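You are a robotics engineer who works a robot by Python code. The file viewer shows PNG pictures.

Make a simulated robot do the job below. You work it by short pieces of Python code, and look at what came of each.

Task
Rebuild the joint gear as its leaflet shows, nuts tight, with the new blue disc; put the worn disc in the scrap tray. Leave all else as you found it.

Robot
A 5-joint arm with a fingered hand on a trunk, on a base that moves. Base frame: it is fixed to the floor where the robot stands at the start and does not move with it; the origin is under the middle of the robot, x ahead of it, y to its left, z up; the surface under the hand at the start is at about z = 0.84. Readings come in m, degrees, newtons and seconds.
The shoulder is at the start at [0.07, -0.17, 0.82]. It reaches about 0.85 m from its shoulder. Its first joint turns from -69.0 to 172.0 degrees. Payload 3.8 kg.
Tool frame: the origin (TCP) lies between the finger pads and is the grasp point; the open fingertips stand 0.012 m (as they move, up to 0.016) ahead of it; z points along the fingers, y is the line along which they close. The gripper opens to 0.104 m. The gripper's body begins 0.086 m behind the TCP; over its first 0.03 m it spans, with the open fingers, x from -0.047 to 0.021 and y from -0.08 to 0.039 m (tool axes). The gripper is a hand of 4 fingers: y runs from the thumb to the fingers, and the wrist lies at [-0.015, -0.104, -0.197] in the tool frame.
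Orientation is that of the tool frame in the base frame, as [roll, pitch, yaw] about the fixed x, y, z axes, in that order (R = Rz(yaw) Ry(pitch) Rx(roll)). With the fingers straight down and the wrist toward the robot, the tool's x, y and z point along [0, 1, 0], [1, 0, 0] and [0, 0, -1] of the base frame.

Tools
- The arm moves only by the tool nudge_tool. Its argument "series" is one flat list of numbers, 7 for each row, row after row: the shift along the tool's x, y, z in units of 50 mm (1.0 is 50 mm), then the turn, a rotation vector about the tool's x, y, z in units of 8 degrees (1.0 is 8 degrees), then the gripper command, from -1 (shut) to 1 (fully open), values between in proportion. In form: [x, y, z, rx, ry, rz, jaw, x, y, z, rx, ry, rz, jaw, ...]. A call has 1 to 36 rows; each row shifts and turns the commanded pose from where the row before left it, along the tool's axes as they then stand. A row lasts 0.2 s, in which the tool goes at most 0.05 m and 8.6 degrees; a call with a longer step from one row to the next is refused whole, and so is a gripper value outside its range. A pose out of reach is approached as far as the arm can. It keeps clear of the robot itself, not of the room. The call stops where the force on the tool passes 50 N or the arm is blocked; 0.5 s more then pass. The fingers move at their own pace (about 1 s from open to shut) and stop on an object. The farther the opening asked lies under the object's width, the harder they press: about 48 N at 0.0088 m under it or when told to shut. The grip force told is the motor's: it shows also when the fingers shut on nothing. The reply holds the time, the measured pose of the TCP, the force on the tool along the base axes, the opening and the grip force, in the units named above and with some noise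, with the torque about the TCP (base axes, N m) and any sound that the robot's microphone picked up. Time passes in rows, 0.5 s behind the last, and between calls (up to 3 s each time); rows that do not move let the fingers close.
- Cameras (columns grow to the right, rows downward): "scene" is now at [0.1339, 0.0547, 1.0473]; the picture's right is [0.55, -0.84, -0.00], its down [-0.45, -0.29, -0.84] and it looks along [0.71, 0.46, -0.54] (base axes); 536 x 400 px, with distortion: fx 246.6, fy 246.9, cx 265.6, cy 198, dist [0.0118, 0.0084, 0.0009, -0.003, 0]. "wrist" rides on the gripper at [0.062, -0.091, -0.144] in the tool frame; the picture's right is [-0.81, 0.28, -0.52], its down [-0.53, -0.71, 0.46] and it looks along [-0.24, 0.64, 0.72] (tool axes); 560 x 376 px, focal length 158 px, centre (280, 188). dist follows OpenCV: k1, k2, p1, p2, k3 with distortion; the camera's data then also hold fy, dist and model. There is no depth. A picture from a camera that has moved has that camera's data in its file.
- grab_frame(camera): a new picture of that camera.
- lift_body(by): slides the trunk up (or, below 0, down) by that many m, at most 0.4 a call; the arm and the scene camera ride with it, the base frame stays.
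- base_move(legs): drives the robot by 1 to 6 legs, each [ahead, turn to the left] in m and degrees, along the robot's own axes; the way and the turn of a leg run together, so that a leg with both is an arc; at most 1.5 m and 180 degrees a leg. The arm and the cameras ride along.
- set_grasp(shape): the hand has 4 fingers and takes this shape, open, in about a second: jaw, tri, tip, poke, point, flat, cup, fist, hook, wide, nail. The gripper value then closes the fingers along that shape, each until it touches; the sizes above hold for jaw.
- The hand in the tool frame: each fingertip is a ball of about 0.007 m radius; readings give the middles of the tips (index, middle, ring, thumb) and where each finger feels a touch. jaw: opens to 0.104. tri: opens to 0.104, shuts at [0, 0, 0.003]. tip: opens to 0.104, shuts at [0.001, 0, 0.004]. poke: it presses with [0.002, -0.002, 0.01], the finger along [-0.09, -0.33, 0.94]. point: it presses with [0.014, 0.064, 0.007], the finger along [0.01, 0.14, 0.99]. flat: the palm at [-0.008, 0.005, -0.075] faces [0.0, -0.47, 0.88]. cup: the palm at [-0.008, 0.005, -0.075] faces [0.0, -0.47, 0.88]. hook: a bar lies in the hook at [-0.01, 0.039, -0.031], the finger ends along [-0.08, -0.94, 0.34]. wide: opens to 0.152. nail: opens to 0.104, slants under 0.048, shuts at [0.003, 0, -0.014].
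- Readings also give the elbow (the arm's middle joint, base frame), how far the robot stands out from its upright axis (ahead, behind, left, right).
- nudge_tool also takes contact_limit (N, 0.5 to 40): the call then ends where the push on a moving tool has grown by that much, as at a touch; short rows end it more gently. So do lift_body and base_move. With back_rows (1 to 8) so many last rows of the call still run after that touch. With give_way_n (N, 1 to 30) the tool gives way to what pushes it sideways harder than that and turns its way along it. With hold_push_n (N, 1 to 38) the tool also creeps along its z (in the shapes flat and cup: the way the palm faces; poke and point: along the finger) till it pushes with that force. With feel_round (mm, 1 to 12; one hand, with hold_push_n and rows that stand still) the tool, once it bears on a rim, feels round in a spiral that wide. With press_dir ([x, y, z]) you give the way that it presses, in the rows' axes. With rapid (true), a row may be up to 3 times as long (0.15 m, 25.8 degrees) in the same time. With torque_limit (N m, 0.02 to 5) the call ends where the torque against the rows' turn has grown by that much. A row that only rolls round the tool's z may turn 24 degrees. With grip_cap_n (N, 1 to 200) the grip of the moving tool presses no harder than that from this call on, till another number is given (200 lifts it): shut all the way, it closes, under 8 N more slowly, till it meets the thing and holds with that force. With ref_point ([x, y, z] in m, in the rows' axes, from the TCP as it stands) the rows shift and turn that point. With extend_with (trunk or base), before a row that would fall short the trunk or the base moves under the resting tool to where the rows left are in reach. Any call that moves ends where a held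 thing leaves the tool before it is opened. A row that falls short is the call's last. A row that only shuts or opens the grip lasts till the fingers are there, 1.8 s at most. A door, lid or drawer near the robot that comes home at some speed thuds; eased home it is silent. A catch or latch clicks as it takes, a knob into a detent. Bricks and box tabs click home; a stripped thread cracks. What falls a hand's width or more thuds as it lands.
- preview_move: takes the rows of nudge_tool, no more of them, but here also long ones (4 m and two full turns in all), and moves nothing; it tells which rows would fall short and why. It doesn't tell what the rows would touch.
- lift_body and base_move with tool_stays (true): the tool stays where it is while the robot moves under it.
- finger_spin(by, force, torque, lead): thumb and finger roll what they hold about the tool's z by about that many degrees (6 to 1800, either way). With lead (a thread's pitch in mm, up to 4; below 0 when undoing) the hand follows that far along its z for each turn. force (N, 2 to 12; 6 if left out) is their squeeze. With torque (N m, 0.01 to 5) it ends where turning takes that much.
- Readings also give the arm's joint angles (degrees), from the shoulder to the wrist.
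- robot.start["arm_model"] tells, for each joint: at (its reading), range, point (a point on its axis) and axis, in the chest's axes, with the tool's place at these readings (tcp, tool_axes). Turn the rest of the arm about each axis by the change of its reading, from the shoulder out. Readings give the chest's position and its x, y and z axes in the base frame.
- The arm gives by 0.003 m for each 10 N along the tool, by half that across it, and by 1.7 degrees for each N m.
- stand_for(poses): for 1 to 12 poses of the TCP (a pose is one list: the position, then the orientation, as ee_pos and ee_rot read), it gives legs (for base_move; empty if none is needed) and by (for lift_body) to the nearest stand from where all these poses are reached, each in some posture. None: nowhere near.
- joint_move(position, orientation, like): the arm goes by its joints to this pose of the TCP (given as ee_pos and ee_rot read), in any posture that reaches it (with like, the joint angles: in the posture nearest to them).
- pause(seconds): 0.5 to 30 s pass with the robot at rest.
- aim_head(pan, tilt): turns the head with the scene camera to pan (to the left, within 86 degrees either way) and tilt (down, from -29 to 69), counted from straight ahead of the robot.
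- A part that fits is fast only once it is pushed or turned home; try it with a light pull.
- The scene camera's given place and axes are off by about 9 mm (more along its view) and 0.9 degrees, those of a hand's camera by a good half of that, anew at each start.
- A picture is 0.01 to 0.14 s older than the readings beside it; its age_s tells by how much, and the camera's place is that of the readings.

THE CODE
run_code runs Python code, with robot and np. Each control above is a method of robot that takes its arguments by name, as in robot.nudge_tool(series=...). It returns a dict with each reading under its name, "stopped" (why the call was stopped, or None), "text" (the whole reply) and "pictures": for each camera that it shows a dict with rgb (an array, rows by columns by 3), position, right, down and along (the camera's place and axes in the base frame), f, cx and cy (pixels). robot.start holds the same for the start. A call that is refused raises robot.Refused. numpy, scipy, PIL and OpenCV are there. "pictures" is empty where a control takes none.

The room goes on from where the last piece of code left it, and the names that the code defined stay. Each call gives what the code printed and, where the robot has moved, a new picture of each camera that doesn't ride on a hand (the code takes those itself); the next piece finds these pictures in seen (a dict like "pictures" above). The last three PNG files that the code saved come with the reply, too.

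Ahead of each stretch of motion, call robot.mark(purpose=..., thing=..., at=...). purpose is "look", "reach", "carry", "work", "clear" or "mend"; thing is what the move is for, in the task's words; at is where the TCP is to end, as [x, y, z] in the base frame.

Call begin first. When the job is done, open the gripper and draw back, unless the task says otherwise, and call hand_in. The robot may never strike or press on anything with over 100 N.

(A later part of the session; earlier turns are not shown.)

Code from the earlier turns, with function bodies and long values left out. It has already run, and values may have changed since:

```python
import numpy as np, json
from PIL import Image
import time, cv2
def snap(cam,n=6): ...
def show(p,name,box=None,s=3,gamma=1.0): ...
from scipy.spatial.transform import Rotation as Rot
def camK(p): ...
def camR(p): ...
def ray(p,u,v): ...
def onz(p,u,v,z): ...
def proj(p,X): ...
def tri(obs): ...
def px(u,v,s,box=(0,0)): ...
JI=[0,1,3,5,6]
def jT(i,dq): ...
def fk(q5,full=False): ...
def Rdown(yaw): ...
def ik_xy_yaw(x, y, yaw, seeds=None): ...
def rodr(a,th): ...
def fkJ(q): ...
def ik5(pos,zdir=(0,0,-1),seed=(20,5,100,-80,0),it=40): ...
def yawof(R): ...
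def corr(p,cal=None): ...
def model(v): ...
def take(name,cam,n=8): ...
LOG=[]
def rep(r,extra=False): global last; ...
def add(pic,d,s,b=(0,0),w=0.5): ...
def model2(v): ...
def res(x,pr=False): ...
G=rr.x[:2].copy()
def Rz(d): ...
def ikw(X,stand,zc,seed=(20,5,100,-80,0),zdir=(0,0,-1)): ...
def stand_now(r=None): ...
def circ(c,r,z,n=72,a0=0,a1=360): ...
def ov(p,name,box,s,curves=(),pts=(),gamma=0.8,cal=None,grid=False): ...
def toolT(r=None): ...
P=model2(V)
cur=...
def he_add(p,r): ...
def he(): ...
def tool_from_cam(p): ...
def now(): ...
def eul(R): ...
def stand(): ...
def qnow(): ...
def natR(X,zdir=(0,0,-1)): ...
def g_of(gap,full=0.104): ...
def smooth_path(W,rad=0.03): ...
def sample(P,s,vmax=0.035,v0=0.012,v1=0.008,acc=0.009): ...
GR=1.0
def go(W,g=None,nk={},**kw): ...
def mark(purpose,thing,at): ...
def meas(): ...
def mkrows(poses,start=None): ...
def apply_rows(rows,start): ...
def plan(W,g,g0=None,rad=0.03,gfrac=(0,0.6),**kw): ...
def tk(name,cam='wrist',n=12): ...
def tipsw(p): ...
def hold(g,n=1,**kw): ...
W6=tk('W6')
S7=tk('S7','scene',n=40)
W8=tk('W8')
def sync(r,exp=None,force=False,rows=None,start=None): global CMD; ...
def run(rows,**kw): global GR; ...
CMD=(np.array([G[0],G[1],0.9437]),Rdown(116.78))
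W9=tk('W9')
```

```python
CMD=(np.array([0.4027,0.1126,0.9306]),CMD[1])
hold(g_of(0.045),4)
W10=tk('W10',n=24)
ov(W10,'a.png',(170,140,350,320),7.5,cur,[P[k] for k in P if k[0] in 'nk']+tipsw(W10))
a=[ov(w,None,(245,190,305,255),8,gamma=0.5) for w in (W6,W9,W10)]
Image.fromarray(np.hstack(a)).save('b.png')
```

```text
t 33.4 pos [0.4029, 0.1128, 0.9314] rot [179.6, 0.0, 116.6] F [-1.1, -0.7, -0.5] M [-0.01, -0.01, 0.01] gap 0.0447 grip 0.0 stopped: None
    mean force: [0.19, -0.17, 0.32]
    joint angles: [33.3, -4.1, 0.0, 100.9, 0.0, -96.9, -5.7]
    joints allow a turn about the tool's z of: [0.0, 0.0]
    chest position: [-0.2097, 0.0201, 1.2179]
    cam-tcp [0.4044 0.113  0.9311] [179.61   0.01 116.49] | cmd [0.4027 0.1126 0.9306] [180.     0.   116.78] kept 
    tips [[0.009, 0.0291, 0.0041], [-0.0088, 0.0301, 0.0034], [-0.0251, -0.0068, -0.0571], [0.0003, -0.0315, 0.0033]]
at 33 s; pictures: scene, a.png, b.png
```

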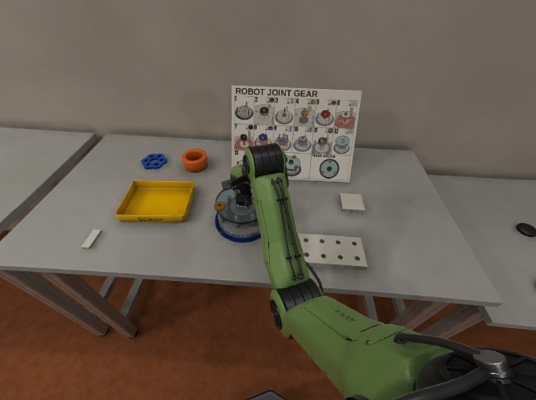

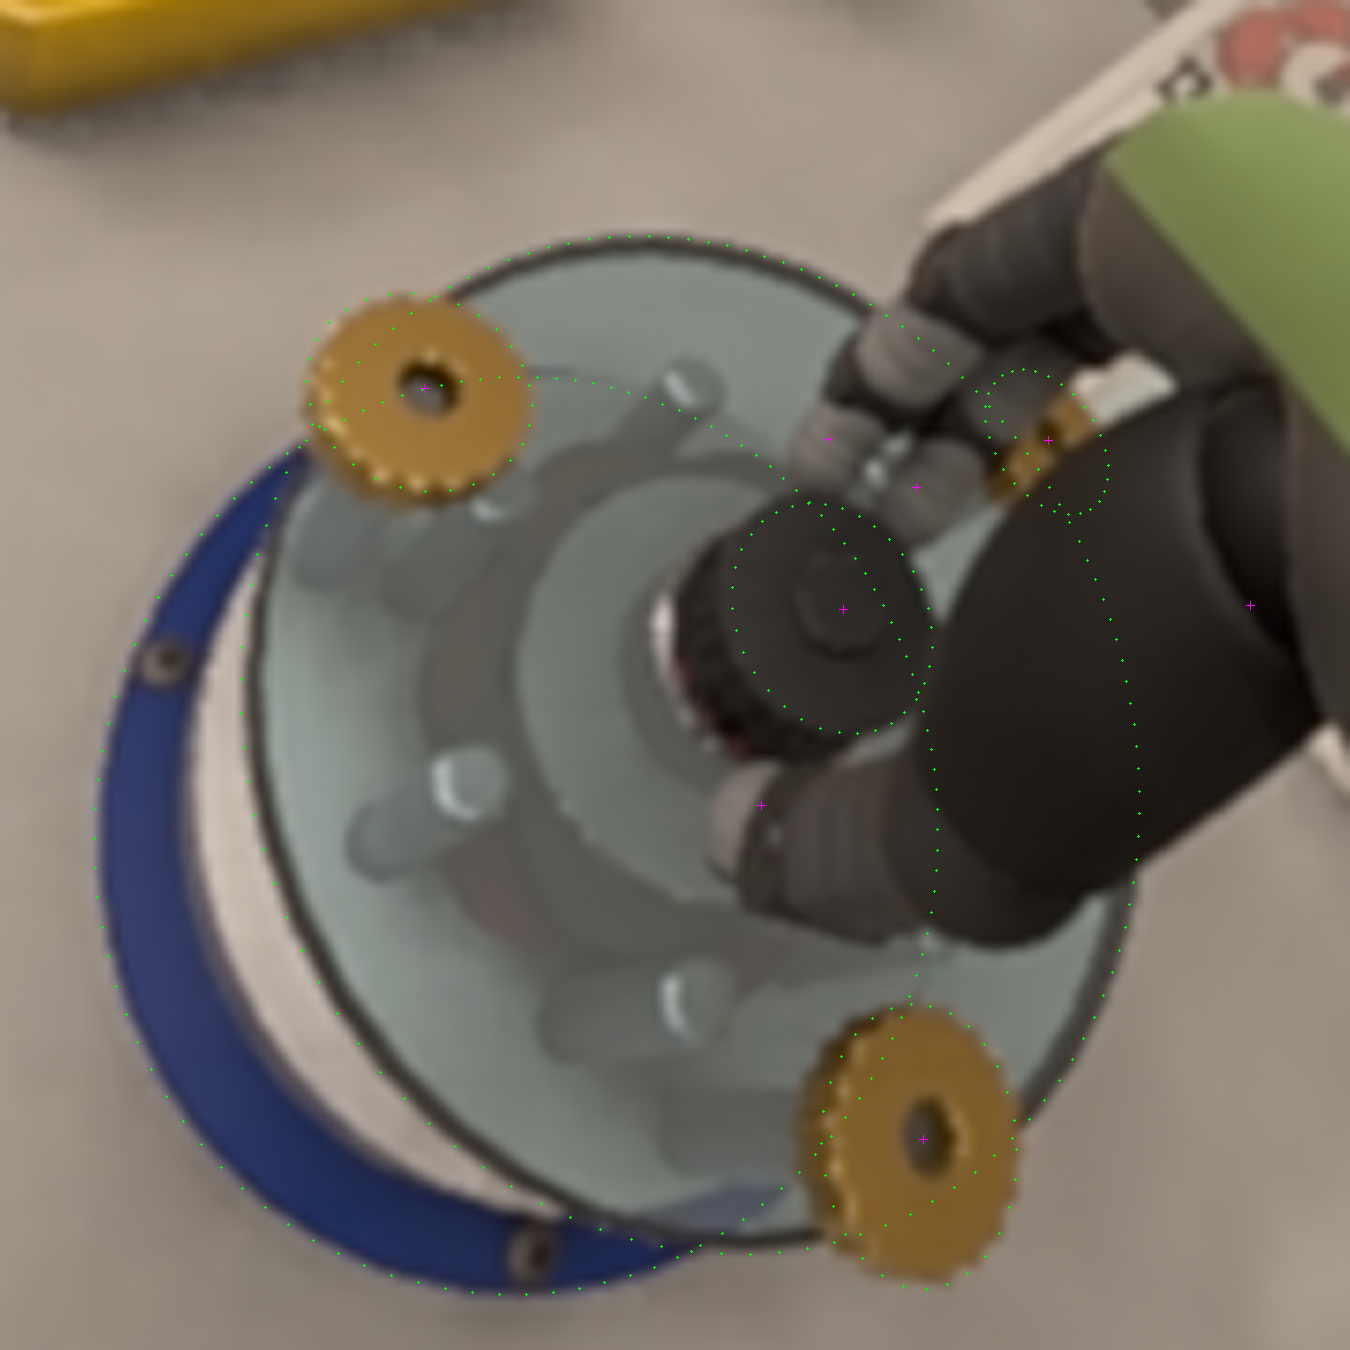

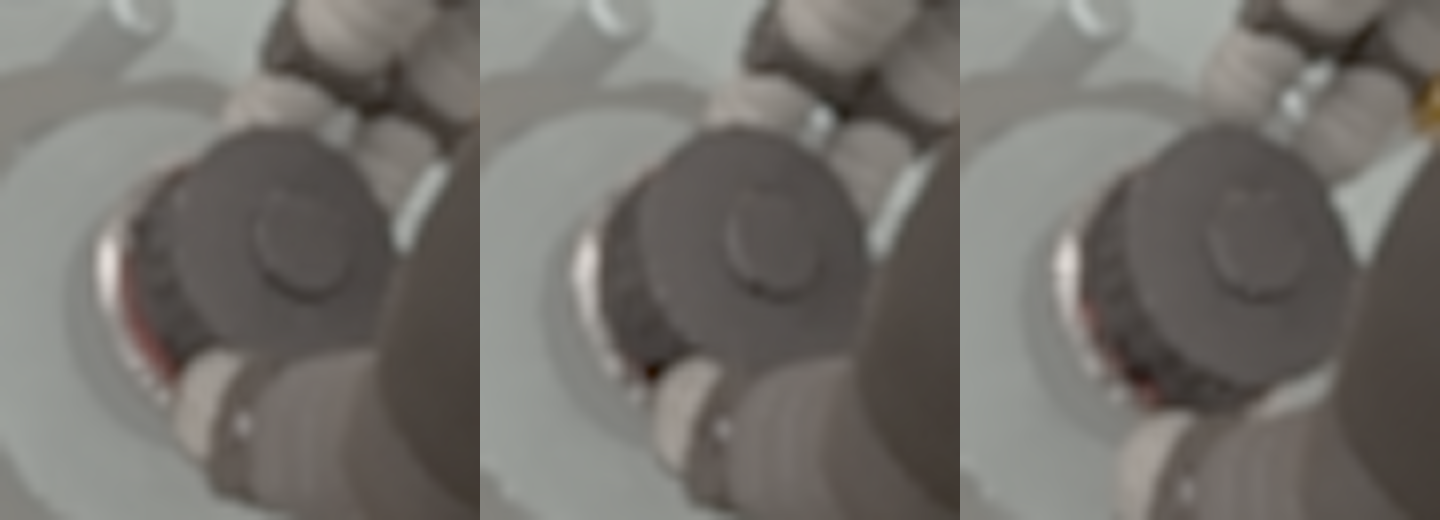

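```python
def fkw(r=None):
    r=r or last
    p,R,*_=fkJ(np.array(r['joint angles'])[JI]);C=np.array(r['chest axes']).T
    return np.array(r['chest position'])+C@p,C@R
print(fkw()[0],eul(fkw()[1]))
print([np.round(fkw(l)[0]-l['ee_pos'],4) for l in LOG[5:]])
def ztilt(X,tx=0,ty=0):
    R=natR(X);return (R@Rot.from_rotvec([tx,ty,0],degrees=True).as_matrix())[:,2]
TILT=[0,0]
def poseR(X,tilt=None):
    t=TILT if tilt is None else tilt
    return natR(X,ztilt(X,*t)) if any(t) else natR(X)
def plan(W,g,g0=None,rad=0.03,gfrac=(0,0.6),tilt=None,**kw):
    global TILT
    P,s=smooth_path([CMD[0]]+list(W),rad);X=sample(P,s,**kw);n=len(X)
    g0=GR if g0 is None else g0
    t0=np.array(TILT,float);t1=t0 if tilt is None else np.array(tilt,float)
    poses=[(x,poseR(x,list(t0+(t1-t0)*min(1,(i+1)/(0.7*n)))),g0+(g-g0)*np.clip(((i+1)/n-gfrac[0])/(gfrac[1]-gfrac[0]),0,1)) for i,x in enumerate(X)]
    TILT=list(t1)
    return mkrows(poses)
CMD=(np.array([0.4037,0.1129,0.9312]),Rot.from_euler('xyz',[179.6,0,116.55],degrees=True).as_matrix())
mark('mend','knob of the joint gear',[G[0],G[1],0.930])
go([[G[0],G[1],0.9303]],tilt=(-2,0))
hold(-1,5,grip_cap_n=4)
```

```text
[0.4033 0.1128 0.9313] [179.5024   0.0332 116.513 ]
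[array([-0.0008, -0.0009, -0.0002]), array([-0.0007, -0.0002,  0.0004]), array([-0.0005, -0.0011,  0.0006]), array([-0.0007, -0.0014,  0.0007]), array([-0.0005,  0.0003,  0.0005]), array([-0.0008,  0.0005,  0.0004]), array([ 0.    , -0.001 ,  0.0005]), array([-0.0001, -0.001 ,  0.0012]), array([-0.0002,  0.0007, -0.0006]), array([ 0.0004, -0.    , -0.0001])]
t 34.1 pos [0.4006, 0.1132, 0.9304] rot [178.3, 0.1, 116.6] F [-0.1, -0.5, 5.8] M [-0.06, 0.17, 0.02] gap 0.0443 grip 0.0 stopped: None
    touch: [-, -, -, [0.0025, -0.0328, 0.0123]]
    joint angles: [32.2, -4.3, 0.0, 102.2, 0.0, -96.1, -5.8]
    joints allow a turn about the tool's z of: [0.0, 0.0]
    chest position: [-0.2103, 0.0199, 1.218]
    cam-tcp [0.4009 0.1125 0.9318] [178.34  -0.04 116.62] | cmd [0.4021 0.1123 0.9303] [178.    -0.01 116.25] kept 
    tips [[0.009, 0.0291, 0.0041], [-0.0088, 0.0301, 0.0034], [-0.0251, -0.0068, -0.0571], [-0.0017, -0.0303, 0.003]]
t 36.4 pos [0.4004, 0.1133, 0.9299] rot [178.4, 0.1, 116.5] F [0.6, 1.2, 5.3] M [-0.02, 0.09, 0.02] gap 0.0291 grip 3.9 stopped: None
    mean force: [0.45, -0.03, 4.33]
    touch: [[0.0079, 0.0168, 0.0041], [-0.007, 0.0183, 0.0094], -, [0.0042, -0.0263, 0.0106]]
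    joint angles: [32.1, -4.3, 0.0, 102.3, 0.0, -96.1, -5.8]
    joints allow a turn about the tool's z of: [0.0, 0.0]
    chest position: [-0.2103, 0.0201, 1.2179]
    cam-tcp [0.4006 0.1127 0.9312] [178.35  -0.07 116.58] | cmd [0.4021 0.1123 0.9303] [178.    -0.01 116.25] kept 
    tips [[0.009, 0.0199, 0.0045], [-0.0095, 0.0193, 0.0028], [-0.0254, -0.0062, -0.0615], [0.0006, -0.0233, 0.0033]]
at 36 s; pictures: scene
```

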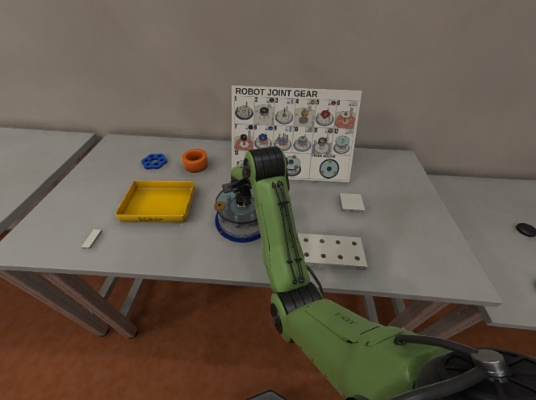

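```python
def meas():
    a,b=now();c,d=toolT();e,f=fkw();e=e+[0.0004,0.0004,-0.0003]
    return (a+c+e)/3,Rot.from_matrix(np.array([b,d,f])).mean().as_matrix()
def shift(d=(0,0,0),rot=(0,0,0),g=None,still=0,n=1,**kw):
    # d: world shift (m); rot: tool rotation vector (deg)
    g=GR if g is None else g
    R=CMD[1];poses=[(CMD[0]+np.array(d)*(i+1)/n,R@Rot.from_rotvec(np.array(rot,float)*(i+1)/n,degrees=True).as_matrix(),g) for i in range(n)]
    return run(mkrows(poses)+[0,0,0,0,0,0,g]*still,**kw)
shift((0.0008,-0.0003,0.002),still=6)
print(meas()[0])
```

```text
t 37.9 pos [0.4007, 0.1128, 0.93] rot [178.6, 0.1, 116.5] F [0.1, 0.1, 2.6] M [0.0, 0.07, 0.02] gap 0.0287 grip 3.1 stopped: None
    mean force: [-0.36, 0.6, 2.83]
    touch: [[0.0077, 0.017, 0.0033], [-0.0062, 0.0169, 0.0099], -, [0.0044, -0.0261, 0.0108]]
    joint angles: [32.2, -4.2, 0.0, 102.2, 0.0, -96.2, -5.8]
    joints allow a turn about the tool's z of: [0.0, 0.0]
    chest position: [-0.2101, 0.0202, 1.2179]
    cam-tcp [0.4012 0.1134 0.9294] [178.46   0.01 116.47] | cmd [0.4029 0.112  0.9323] [178.    -0.01 116.25] kept 
    tips [[0.009, 0.0199, 0.0045], [-0.0088, 0.019, 0.0029], [-0.0254, -0.0062, -0.0615], [0.0006, -0.0233, 0.0033]]
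[0.4009 0.113  0.9297]
at 38 s; pictures: scene
```

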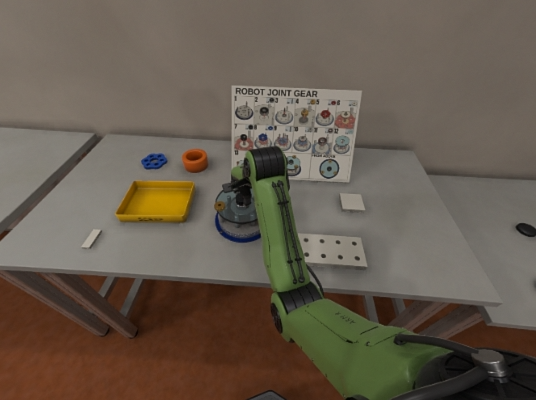

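```python
r=robot.preview_move(series=[0,0,0,0,0,0,-1]);print(r['text']);print([k for k in r])
p_,R_=meas();print([np.round(p_+R_@np.array(t),4) for t in last['fingertips']])
print([np.round(CMD[0]+CMD[1]@np.array(t),4) for t in last['fingertips']])
r=robot.preview_move(series=[0,0,-1,0,0,0,-1]);print(r['text'])
```

```text
every row is in reach
fingertips at the last pose, as now bent (base frame): [[0.416, 0.129, 0.927], [0.423, 0.112, 0.928], [0.406, 0.086, 0.992], [0.381, 0.102, 0.927]]
['stopped', 'text', 'every row is in reach', 'fingertips at the last pose, as now bent (base frame)', 'pictures']
[array([0.4148, 0.13  , 0.9257]), array([0.4219, 0.1136, 0.9273]), array([0.4052, 0.0869, 0.991 ]), array([0.3798, 0.1032, 0.9258])]
[array([0.4169, 0.1289, 0.9285]), array([0.4239, 0.1125, 0.9301]), array([0.4066, 0.0855, 0.9935]), array([0.3818, 0.1022, 0.9282])]
every row is in reach
fingertips at the last pose, as now bent (base frame): [[0.414, 0.128, 0.977], [0.422, 0.112, 0.978], [0.405, 0.086, 1.042], [0.38, 0.101, 0.977]]
at 38 s; pictures: scene
```

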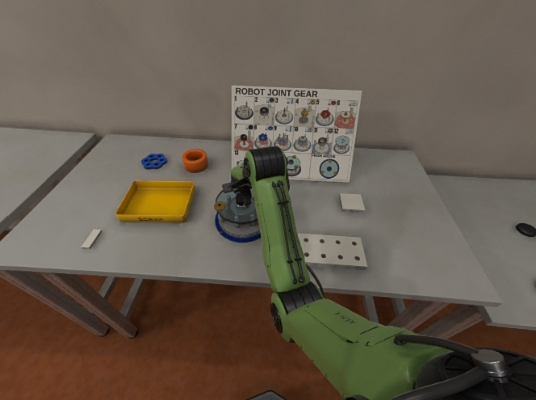

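```python
KT='fingertips at the last pose, as now bent (base frame)'
def pv(row):
    return np.array(robot.preview_move(series=[float(a) for a in row]+[float(GR)])[KT])
t=time.time()
for row in ([0,0,0,0,0,22.5],[0,0,0,22.5,0,0],[0,0,-20,0,0,0]):
    try: print(robot.preview_move(series=[float(a) for a in row]+[-1.])['text'],time.time()-t)
    except Exception as e: print(e)
```

```text
would fall short: row 1 (row 1: the arm can't take that pose from this posture; short by 0.001 m and 179.0 degrees; no clear posture reaches the last pose from here; with extend_with the robot looks for a place from which the rows are in reach)
fingertips at the last pose, as now bent (base frame): [[0.388, 0.095, 0.926], [0.381, 0.112, 0.927], [0.394, 0.136, 0.992], [0.422, 0.122, 0.928]] 0.8334157466888428
would fall short: row 1 (row 1: joint 3 at its end (1 is at the shoulder); short by 0.002 m and 129.0 degrees; no clear posture reaches the last pose from here; with extend_with the robot looks for a place from which the rows are in reach)
fingertips at the last pose, as now bent (base frame): [[0.38, 0.111, 0.934], [0.389, 0.095, 0.933], [0.42, 0.093, 0.869], [0.422, 0.122, 0.934]] 1.5446040630340576
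would fall short: row 1 (row 1: joint 4 at its end (1 is at the shoulder); short by 0.866 m and 0.0 degrees; no clear posture reaches the last pose from here; with extend_with the robot looks for a place from which the rows are in reach)
fingertips at the last pose, as now bent (base frame): [[0.391, 0.117, 1.927], [0.398, 0.1, 1.928], [0.381, 0.074, 1.992], [0.356, 0.09, 1.926]] 2.3319575786590576
at 38 s; pictures: scene
```

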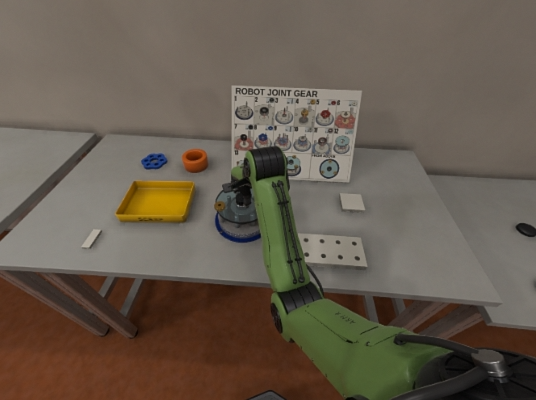

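```python
def getcmd():
    global CMD
    A=[pv([0,0,0,0,0,0]),pv([0,0,0,22.5,0,0]),pv([0,0,0,0,22.5,0]),pv([0,0,0,0,0,22.5])]
    p=np.mean([a.mean(0) for a in A],0)
    z=-(pv([0,0,-20,0,0,0])-A[0]).mean(0);y=-(pv([0,-20,0,0,0,0])-A[0]).mean(0)
    M=np.c_[np.cross(y,z),y,z];u,_,vt=np.linalg.svd(M);CMD=(p,u@vt);return CMD
getcmd();print(CMD[0],eul(CMD[1]))
def sync(r,exp=None,force=False,rows=None,start=None):
    global CMD
    p=robot.grab_frame(camera='wrist')['pictures']['wrist'];he_add(p,r);m=meas()
    if exp is None or r['stopped'] or force or np.linalg.norm(m[0]-exp[0])>0.003: getcmd();tag='read'
    else: CMD=exp;tag='kept'
    print('    meas',m[0],np.round(eul(m[1]),2),'| cmd',CMD[0],np.round(eul(CMD[1]),2),tag,'\n    tips',r['fingertips'])
shift((0.0003,0,0.0025),still=6)
getcmd();print(CMD[0],eul(CMD[1]))
```

```text
[0.4018 0.1119 0.9304] [178.4034   0.0233 116.4811]
t 39.4 pos [0.4027, 0.1119, 0.9323] rot [178.6, 0.1, 116.5] F [0.2, -0.6, -0.5] M [0.02, 0.01, -0.04] gap 0.0282 grip 3.9 stopped: None
    mean force: [-0.14, 0.23, -0.74]
    touch: [[0.0088, 0.0159, 0.0047], [-0.0051, 0.0166, 0.0105], -, [0.0007, -0.0171, 0.0022]]
    joint angles: [32.5, -4.2, 0.0, 102.2, 0.0, -96.4, -5.8]
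    joints allow a turn about the tool's z of: [0.0, 0.0]
    chest position: [-0.2096, 0.0202, 1.2179]
    meas [0.4018 0.1126 0.9324] [178.54   0.07 116.51] | cmd [0.4021 0.1119 0.9329] [178.4    0.02 116.48] kept 
    tips [[0.0084, 0.0188, 0.0041], [-0.0088, 0.019, 0.0029], [-0.0247, -0.0067, -0.0632], [0.0006, -0.0233, 0.0033]]
[0.4021 0.1119 0.9328] [178.4049   0.0361 116.4808]
at 39 s; pictures: scene
```

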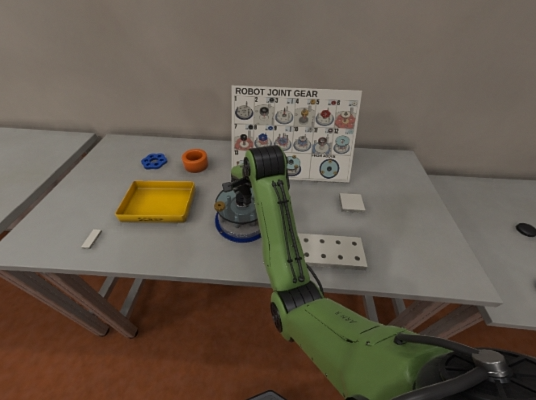

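```python
mark('work','knob of the joint gear',[G[0],G[1],0.965])
shift((0,0,0.009),n=3,still=10)
W11=tk('W11',n=16)
ov(W11,'a.png',(235,185,315,265),10,gamma=0.5)
```

```text
t 42.1 pos [0.4022, 0.1126, 0.9422] rot [178.6, 0.1, 116.5] F [-0.5, 0.1, -1.7] M [0.0, 0.04, 0.02] gap 0.0282 grip 3.7 stopped: None
    mean force: [-0.33, 0.2, -1.3]
    touch: [[0.0079, 0.0163, 0.004], [-0.0044, 0.0168, 0.0108], -, [0.0016, -0.0173, 0.0019]]
    joint angles: [33.5, -4.2, 0.0, 102.6, 0.0, -97.9, -5.7]
    joints allow a turn about the tool's z of: [0.0, 0.0]
    chest position: [-0.2096, 0.0201, 1.2179]
    meas [0.4023 0.1127 0.9417] [178.57   0.04 116.53] | cmd [0.4021 0.1119 0.9418] [178.4    0.04 116.48] kept 
    tips [[0.0084, 0.0188, 0.0041], [-0.0088, 0.019, 0.0029], [-0.0247, -0.0067, -0.0632], [0.0006, -0.0233, 0.0033]]
at 42 s; pictures: scene, a.png
```

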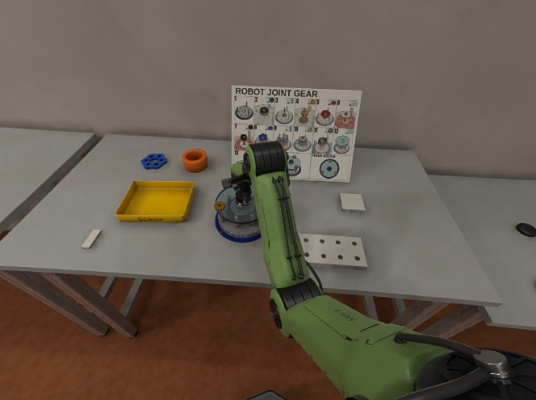

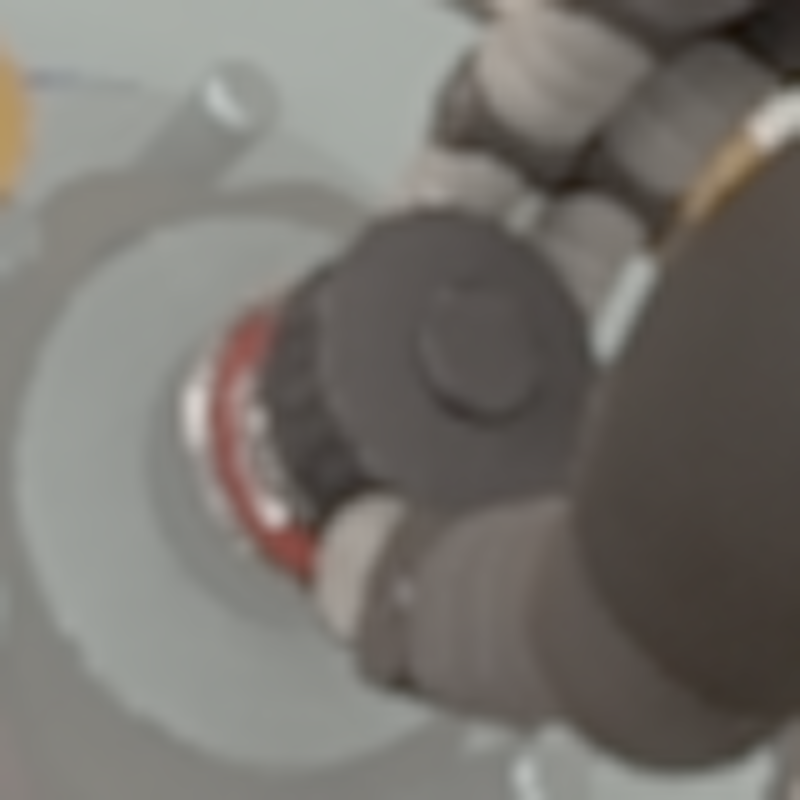

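```python
shift((0,0,0.010),n=3,still=10)
W12=tk('W12',n=16);S12=tk('S12','scene',n=30)
ov(W12,'a.png',(235,185,315,265),10,gamma=0.5)
ov(S12,'b.png',(225,178,260,213),22,gamma=0.5)
```

```text
t 44.8 pos [0.4013, 0.1115, 0.9512] rot [178.6, 0.1, 116.5] F [0.1, 0.3, -0.4] M [-0.01, -0.02, -0.01] gap 0.0282 grip 3.9 stopped: None
    mean force: [-0.11, 0.13, -0.76]
    touch: [[0.0081, 0.0163, 0.0045], [-0.0049, 0.0173, 0.0102], -, [0.0001, -0.0171, 0.0019]]
    joint angles: [34.6, -4.2, 0.0, 103.2, 0.0, -99.5, -5.6]
    joints allow a turn about the tool's z of: [0.0, 0.0]
    chest position: [-0.2096, 0.0202, 1.2179]
    meas [0.4019 0.1116 0.9515] [178.52   0.05 116.5 ] | cmd [0.4021 0.1119 0.9518] [178.4    0.04 116.48] kept 
    tips [[0.0084, 0.0188, 0.0041], [-0.0088, 0.019, 0.0029], [-0.0247, -0.0067, -0.0632], [0.0006, -0.0233, 0.0033]]
at 45 s; pictures: scene, a.png, b.png
```

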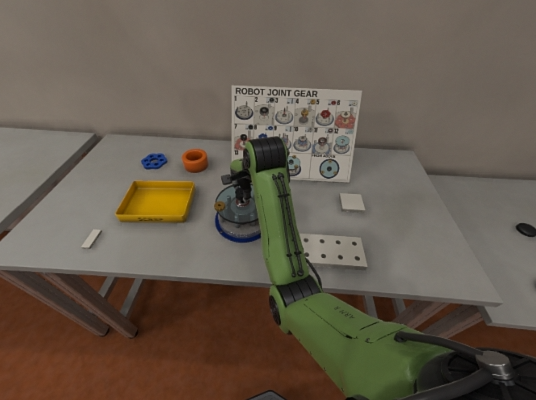

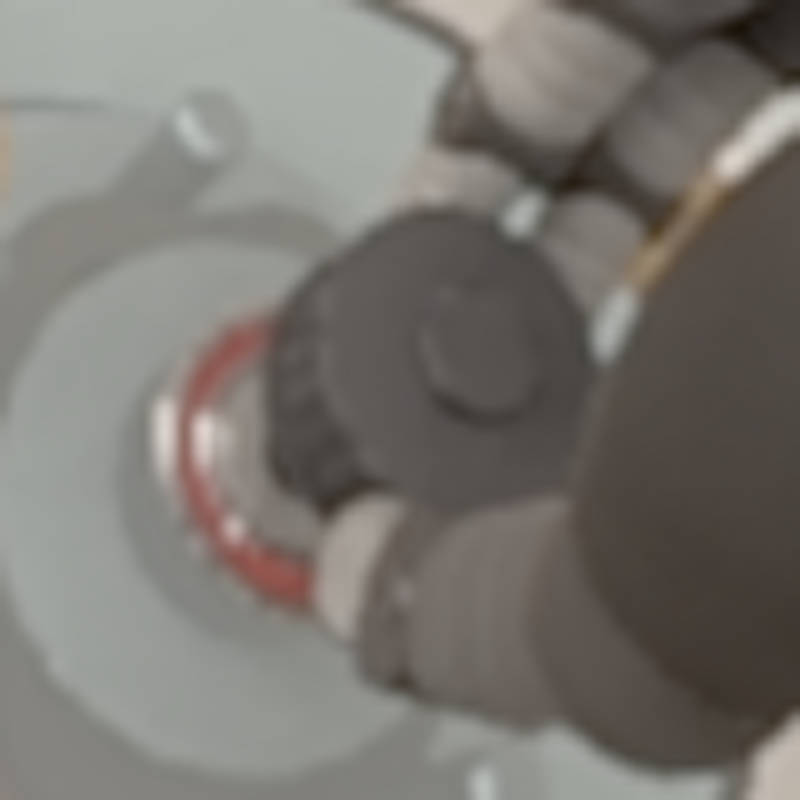

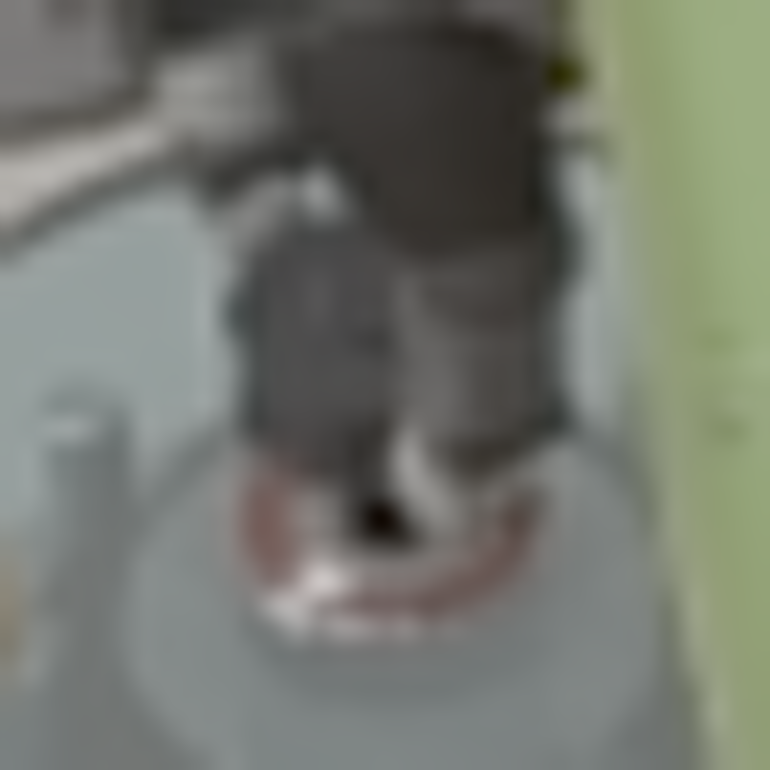

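```python
shift((0,-0.003,0.004),n=2,still=6)
W13=tk('W13',n=16)
ov(W13,'a.png',(235,185,315,265),10,gamma=0.5)
```

```text
t 46.5 pos [0.4008, 0.1101, 0.9555] rot [178.5, 0.2, 116.4] F [-1.0, -0.4, -0.7] M [0.01, -0.01, 0.02] gap 0.0282 grip 3.5 stopped: None
    mean force: [-0.07, 0.34, -1.86]
    touch: [[0.0076, 0.0156, 0.005], [-0.0049, 0.0169, 0.0108], -, [0.0006, -0.0172, 0.0009]]
    joint angles: [35.0, -4.0, 0.0, 103.6, 0.0, -100.2, -5.6]
    joints allow a turn about the tool's z of: [0.0, 0.0]
    chest position: [-0.2095, 0.0202, 1.2179]
    meas [0.4016 0.1103 0.9555] [178.45   0.19 116.39] | cmd [0.4021 0.1089 0.9558] [178.4    0.04 116.48] kept 
    tips [[0.0084, 0.0188, 0.0041], [-0.0088, 0.019, 0.0029], [-0.0247, -0.0067, -0.0632], [0.0006, -0.0233, 0.0033]]
at 47 s; pictures: scene, a.png
```

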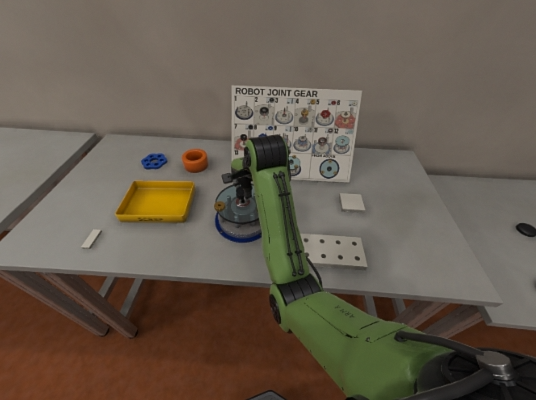

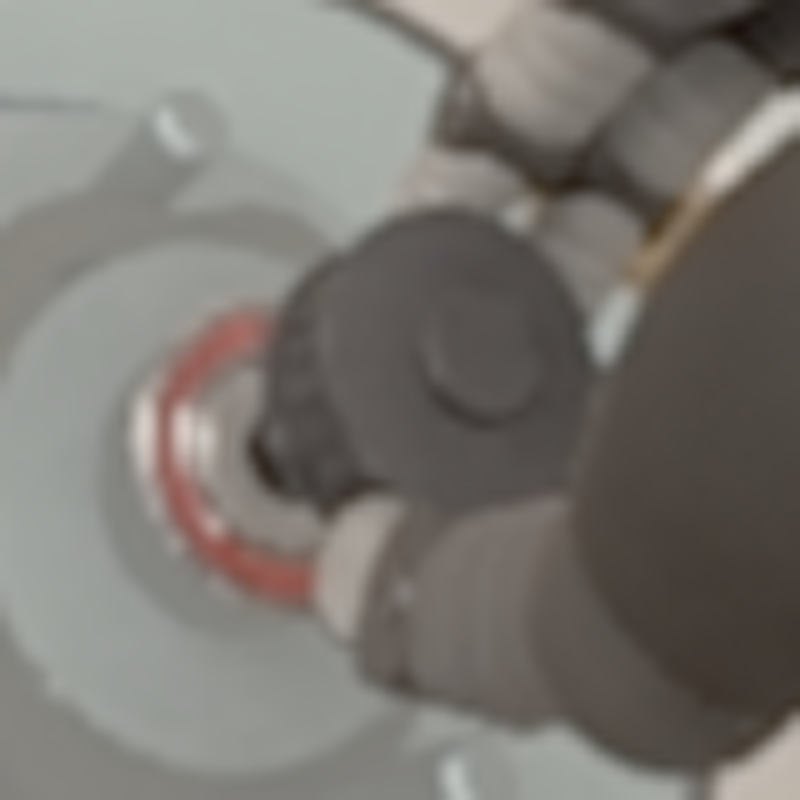

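```python
rep(robot.pause(seconds=2.0))
print([ (l['clock'],l.get('mean force')) for l in LOG if 'mean force' in l])
W13=tk('W13',n=30);S13=tk('S13','scene',n=30)
a=[ov(w,None,(245,190,305,255),8,gamma=0.5) for w in (W11,W12,W13)]
Image.fromarray(np.hstack(a)).save('a.png')
a=[ov(w,None,(225,178,260,213),14,gamma=0.5) for w in (S7,S12,S13)]
Image.fromarray(np.hstack(a)).save('b.png')
```

```text
t 48.5 pos [0.4008, 0.1102, 0.9556] rot [178.5, 0.2, 116.4] F [0.6, 0.2, -1.6] M [0.03, -0.05, 0.02] gap 0.0282 grip 4.1 stopped: None
    mean force: [-0.01, 0.24, -1.34]
    touch: [[0.0082, 0.016, 0.0055], [-0.0049, 0.0173, 0.0104], -, [0.0003, -0.0172, 0.0012]]
    joint angles: [35.0, -4.0, 0.0, 103.6, 0.0, -100.2, -5.6]
    chest position: [-0.2096, 0.0202, 1.2179]
[(22.6, [0.97, 0.02, 0.18]), (25.5, [1.58, 0.06, -1.65]), (29.5, [2.47, -0.36, 2.77]), (31.2, [2.38, -0.55, 2.11]), (33.4, [0.19, -0.17, 0.32]), (36.4, [0.45, -0.03, 4.33]), (37.9, [-0.36, 0.6, 2.83]), (39.4, [-0.14, 0.23, -0.74]), (42.1, [-0.33, 0.2, -1.3]), (44.8, [-0.11, 0.13, -0.76]), (46.5, [-0.07, 0.34, -1.86]), (48.5, [-0.01, 0.24, -1.34])]
at 49 s; pictures: scene, a.png, b.png
```

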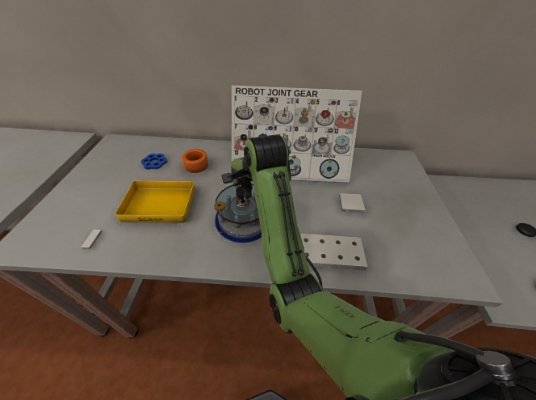

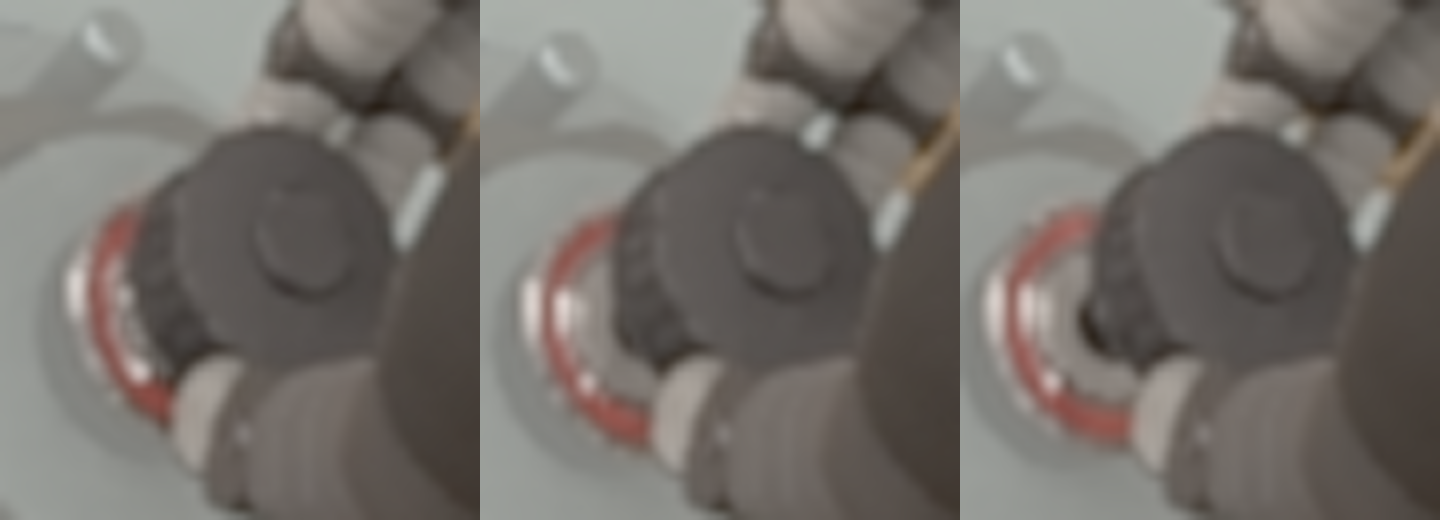

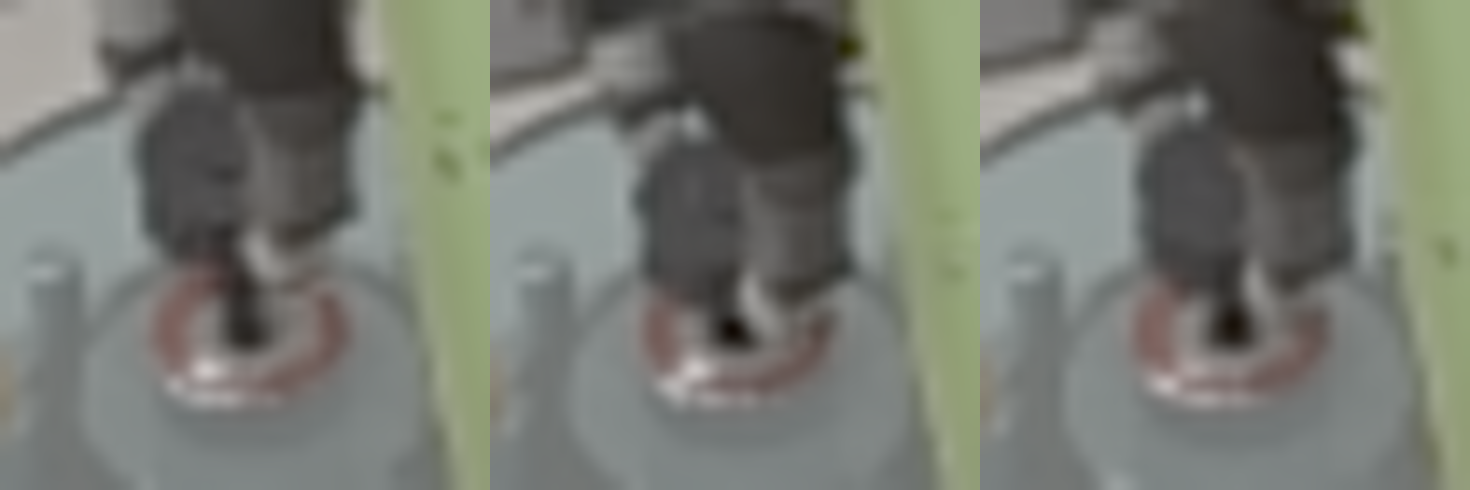

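```python
X=CMD[0]+[0,-0.006,0.0]
run(mkrows([(CMD[0]+(X-CMD[0])*(i+1)/4,CMD[1]@Rot.from_rotvec([0,0,0.4*(i+1)],degrees=True).as_matrix(),-1) for i in range(4)])+[0,0,0,0,0,0,-1]*6,contact_limit=1.8)
W14=tk('W14',n=16)
a=[ov(w,None,(245,190,305,255),8,gamma=0.5) for w in (W12,W13,W14)]
Image.fromarray(np.hstack(a)).save('a.png')
```

```text
t 49.6 pos [0.4014, 0.1085, 0.9561] rot [178.5, 0.0, 116.0] F [-0.4, 0.3, -2.1] M [-0.01, -0.01, -0.01] gap 0.0285 grip 3.7 stopped: stopped in row 3: the force on the tool changed by as much as was asked; the commanded pose now lies on the row's line, as far along as the tool got
    touch: [[0.0069, 0.0156, 0.0054], [-0.0051, 0.0174, 0.0101], -, [0.0007, -0.017, 0.0008]]
    joint angles: [35.0, -3.9, 0.0, 103.6, 0.0, -100.3, -5.1]
    joints allow a turn about the tool's z of: [0.0, 0.0]
    chest position: [-0.2081, 0.0198, 1.217]
    stopped in row 3: the force on the tool changed by as much as was asked; the commanded pose now lies on the row's line, as far along as the tool got
    meas [0.4025 0.1093 0.9554] [178.5   -0.01 115.98] | cmd [0.4019 0.1086 0.9556] [178.39   0.01 115.68] read 
    tips [[0.0084, 0.0188, 0.0041], [-0.0088, 0.019, 0.0029], [-0.0247, -0.0067, -0.0632], [0.0004, -0.021, 0.0028]]
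at 50 s; pictures: scene, a.png
```

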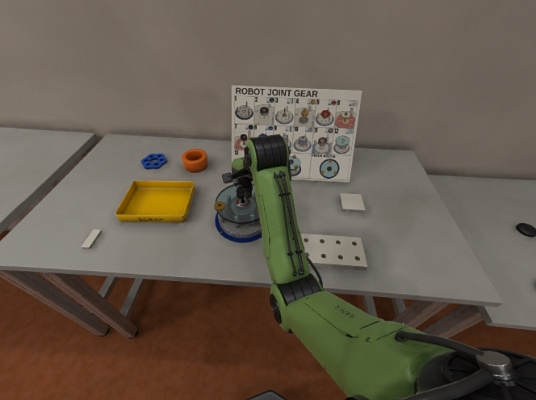

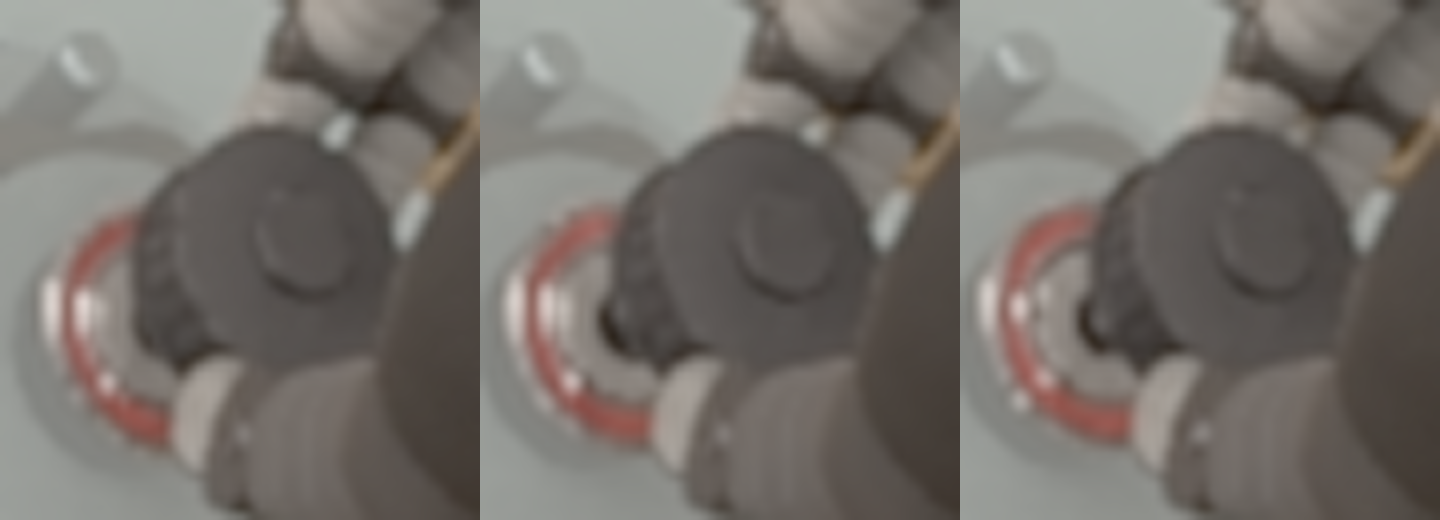

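```python
mark('mend','shaft and knob of the joint gear',[G[0],G[1],0.931])
Rk=Rot.from_euler('xyz',[178.4,0.03,116.48],degrees=True).as_matrix()
run(mkrows([(np.array([0.4021,0.1125,0.9545]),Rk,-1),(np.array([0.4021,0.1125,0.951]),Rk,-1)]),grip_cap_n=8)
shift((0,0,-0.019),n=6,contact_limit=6)
```

```text
t 50.5 pos [0.4024, 0.1123, 0.951] rot [178.5, 0.0, 116.5] F [0.5, -0.6, 0.3] M [-0.02, -0.02, 0.02] gap 0.0264 grip 8.3 stopped: None
    touch: [[0.0076, 0.0142, 0.0042], [-0.0052, 0.0163, 0.0101], -, [0.0002, -0.0167, 0.002]]
    joint angles: [34.6, -4.3, 0.0, 103.1, 0.0, -99.3, -5.6]
    joints allow a turn about the tool's z of: [0.0, 0.0]
    chest position: [-0.2082, 0.0194, 1.2171]
    meas [0.4027 0.1124 0.9507] [178.45  -0.04 116.53] | cmd [0.4021 0.1125 0.951 ] [178.4    0.03 116.48] kept 
    tips [[0.0092, 0.0186, 0.0041], [-0.0088, 0.019, 0.0029], [-0.0259, -0.0053, -0.0652], [-0.0008, -0.0222, 0.0023]]
t 52.0 pos [0.4027, 0.1122, 0.9318] rot [178.5, 0.0, 116.5] F [0.1, -1.3, -0.5] M [0.01, -0.02, 0.04] gap 0.0264 grip 7.7 stopped: None
    touch: [[0.0085, 0.0156, 0.0045], [-0.006, 0.0159, 0.01], -, [0.0024, -0.0176, 0.0015]]
    joint angles: [32.5, -4.2, 0.0, 102.1, 0.0, -96.3, -5.7]
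    joints allow a turn about the tool's z of: [0.0, 0.0]
    chest position: [-0.2082, 0.0194, 1.2171]
    meas [0.4027 0.112  0.9314] [178.48  -0.01 116.46] | cmd [0.4021 0.1125 0.932 ] [178.4    0.03 116.48] kept 
    tips [[0.0092, 0.0186, 0.0041], [-0.009, 0.018, 0.0034], [-0.0245, -0.0043, -0.0663], [0.0001, -0.0213, 0.0035]]
at 52 s; pictures: scene
```

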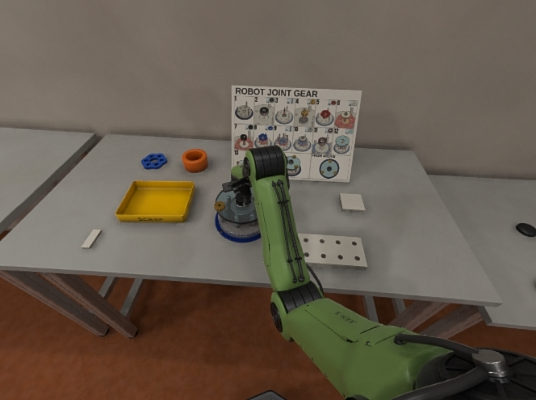

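```python
hold(g_of(0.046),2)
TILT=[-1.6,0]
go([[G[0],G[1],0.957]],tilt=(0,0))
W15=tk('W15',n=24)
hold(g_of(0.004),1,grip_cap_n=20)
shift((0,0,-0.012),n=4,contact_limit=3)
run([0,0,0,0,0,0,GR]*10,hold_push_n=25)
W16=tk('W16',n=16)
a=[ov(w,None,(235,175,315,265),8,[circ(G,0.0175,0.9325,36)],[P['k']],gamma=0.5) for w in (W15,W16)]
Image.fromarray(np.hstack(a)).save('a.png')
```

```text
t 53.4 pos [0.4026, 0.1123, 0.9322] rot [178.5, 0.0, 116.5] F [0.1, -0.2, -0.3] M [0.01, -0.01, -0.03] gap 0.0462 grip 0.1 stopped: None
    mean force: [0.26, -0.34, -0.19]
    joint angles: [32.5, -4.2, 0.0, 102.1, 0.0, -96.3, -5.7]
    joints allow a turn about the tool's z of: [0.0, 0.0]
    chest position: [-0.2083, 0.0195, 1.2171]
    meas [0.4026 0.1121 0.9316] [178.49  -0.01 116.46] | cmd [0.4021 0.1125 0.932 ] [178.4    0.03 116.48] kept 
    tips [[0.0077, 0.0301, 0.0031], [-0.0081, 0.0304, 0.0039], [-0.0252, -0.0069, -0.0563], [0.0, -0.0307, 0.0035]]
t 54.2 pos [0.4026, 0.1113, 0.9579] rot [-179.9, 0.2, 117.0] F [0.0, -0.8, -0.1] M [0.02, 0.01, 0.0] gap 0.0462 grip 0.0 stopped: None
    joint angles: [36.2, -4.2, 0.0, 102.1, 0.0, -101.5, -5.9]
    joints allow a turn about the tool's z of: [0.0, 0.0]
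    chest position: [-0.2084, 0.0195, 1.217]
    meas [0.4026 0.1119 0.9571] [-179.98    0.16  116.96] | cmd [0.4021 0.1123 0.957 ] [180.    -0.   116.84] kept 
    tips [[0.0077, 0.0301, 0.0031], [-0.0081, 0.0304, 0.0039], [-0.0252, -0.0069, -0.0563], [0.0, -0.0307, 0.0035]]
t 56.5 pos [0.4024, 0.1115, 0.9577] rot [-179.9, 0.1, 117.0] F [-0.4, -0.3, -0.2] M [0.04, -0.02, 0.02] gap 0.0049 grip 0.0 stopped: None
    mean force: [0.23, -0.16, 0.02]
    joint angles: [36.2, -4.2, 0.0, 102.2, 0.0, -101.5, -5.9]
    joints allow a turn about the tool's z of: [0.0, 0.0]
    chest position: [-0.2083, 0.0195, 1.2171]
    meas [0.4025 0.112  0.9571] [179.99   0.12 116.96] | cmd [0.4021 0.1123 0.957 ] [180.    -0.   116.84] kept 
    tips [[0.0074, 0.0091, 0.0036], [-0.0085, 0.0074, 0.0034], [-0.0254, -0.0077, -0.055], [-0.0001, -0.0092, 0.0027]]
t 58.0 pos [0.4012, 0.1127, 0.9497] rot [-180.0, 0.2, 117.0] F [0.0, 0.0, 0.7] M [-0.02, -0.01, -0.03] gap 0.0054 grip 0.1 stopped: stopped in row 4: the force on the tool changed by as much as was asked; the commanded pose now lies on the row's line, as far along as the tool got
    touch: [[0.0065, 0.0069, 0.0109], -, -, -]
    joint angles: [35.3, -4.2, 0.0, 101.7, 0.0, -100.2, -6.0]
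    joints allow a turn about the tool's z of: [0.0, 0.0]
    chest position: [-0.2086, 0.0195, 1.217]
    stopped in row 4: the force on the tool changed by as much as was asked; the commanded pose now lies on the row's line, as far along as the tool got
    meas [0.402  0.1123 0.9488] [179.97   0.22 116.96] | cmd [0.4019 0.1122 0.948 ] [-179.96   -0.01  116.85] read 
    tips [[0.0074, 0.0091, 0.0036], [-0.0089, 0.0094, 0.0045], [-0.0254, -0.0077, -0.055], [0.0001, -0.0098, 0.0028]]
t 60.5 pos [0.4018, 0.1144, 0.9477] rot [178.9, 0.3, 116.8] F [0.4, -1.4, 22.7] M [-0.03, 0.02, 0.0] gap 0.0047 grip 7.8 stopped: None
    mean force: [-0.53, -1.53, 20.97]
    touch: [[0.005, 0.0063, 0.009], [-0.0058, 0.0032, 0.0098], -, [-0.0001, -0.0063, 0.0085]]
    joint angles: [34.6, -4.3, 0.0, 101.7, 0.0, -98.6, -6.0]
    joints allow a turn about the tool's z of: [0.0, 0.0]
    chest position: [-0.2113, 0.0187, 1.2184]
    meas [0.4024 0.1145 0.9471] [178.88   0.21 116.88] | cmd [0.4016 0.1124 0.932 ] [-179.96   -0.03  116.85] read 
    tips [[0.0086, 0.0056, 0.0031], [-0.0093, 0.0063, 0.0027], [-0.0258, -0.0063, -0.0605], [-0.0007, -0.0063, 0.0012]]
at 61 s; pictures: scene, a.png
```

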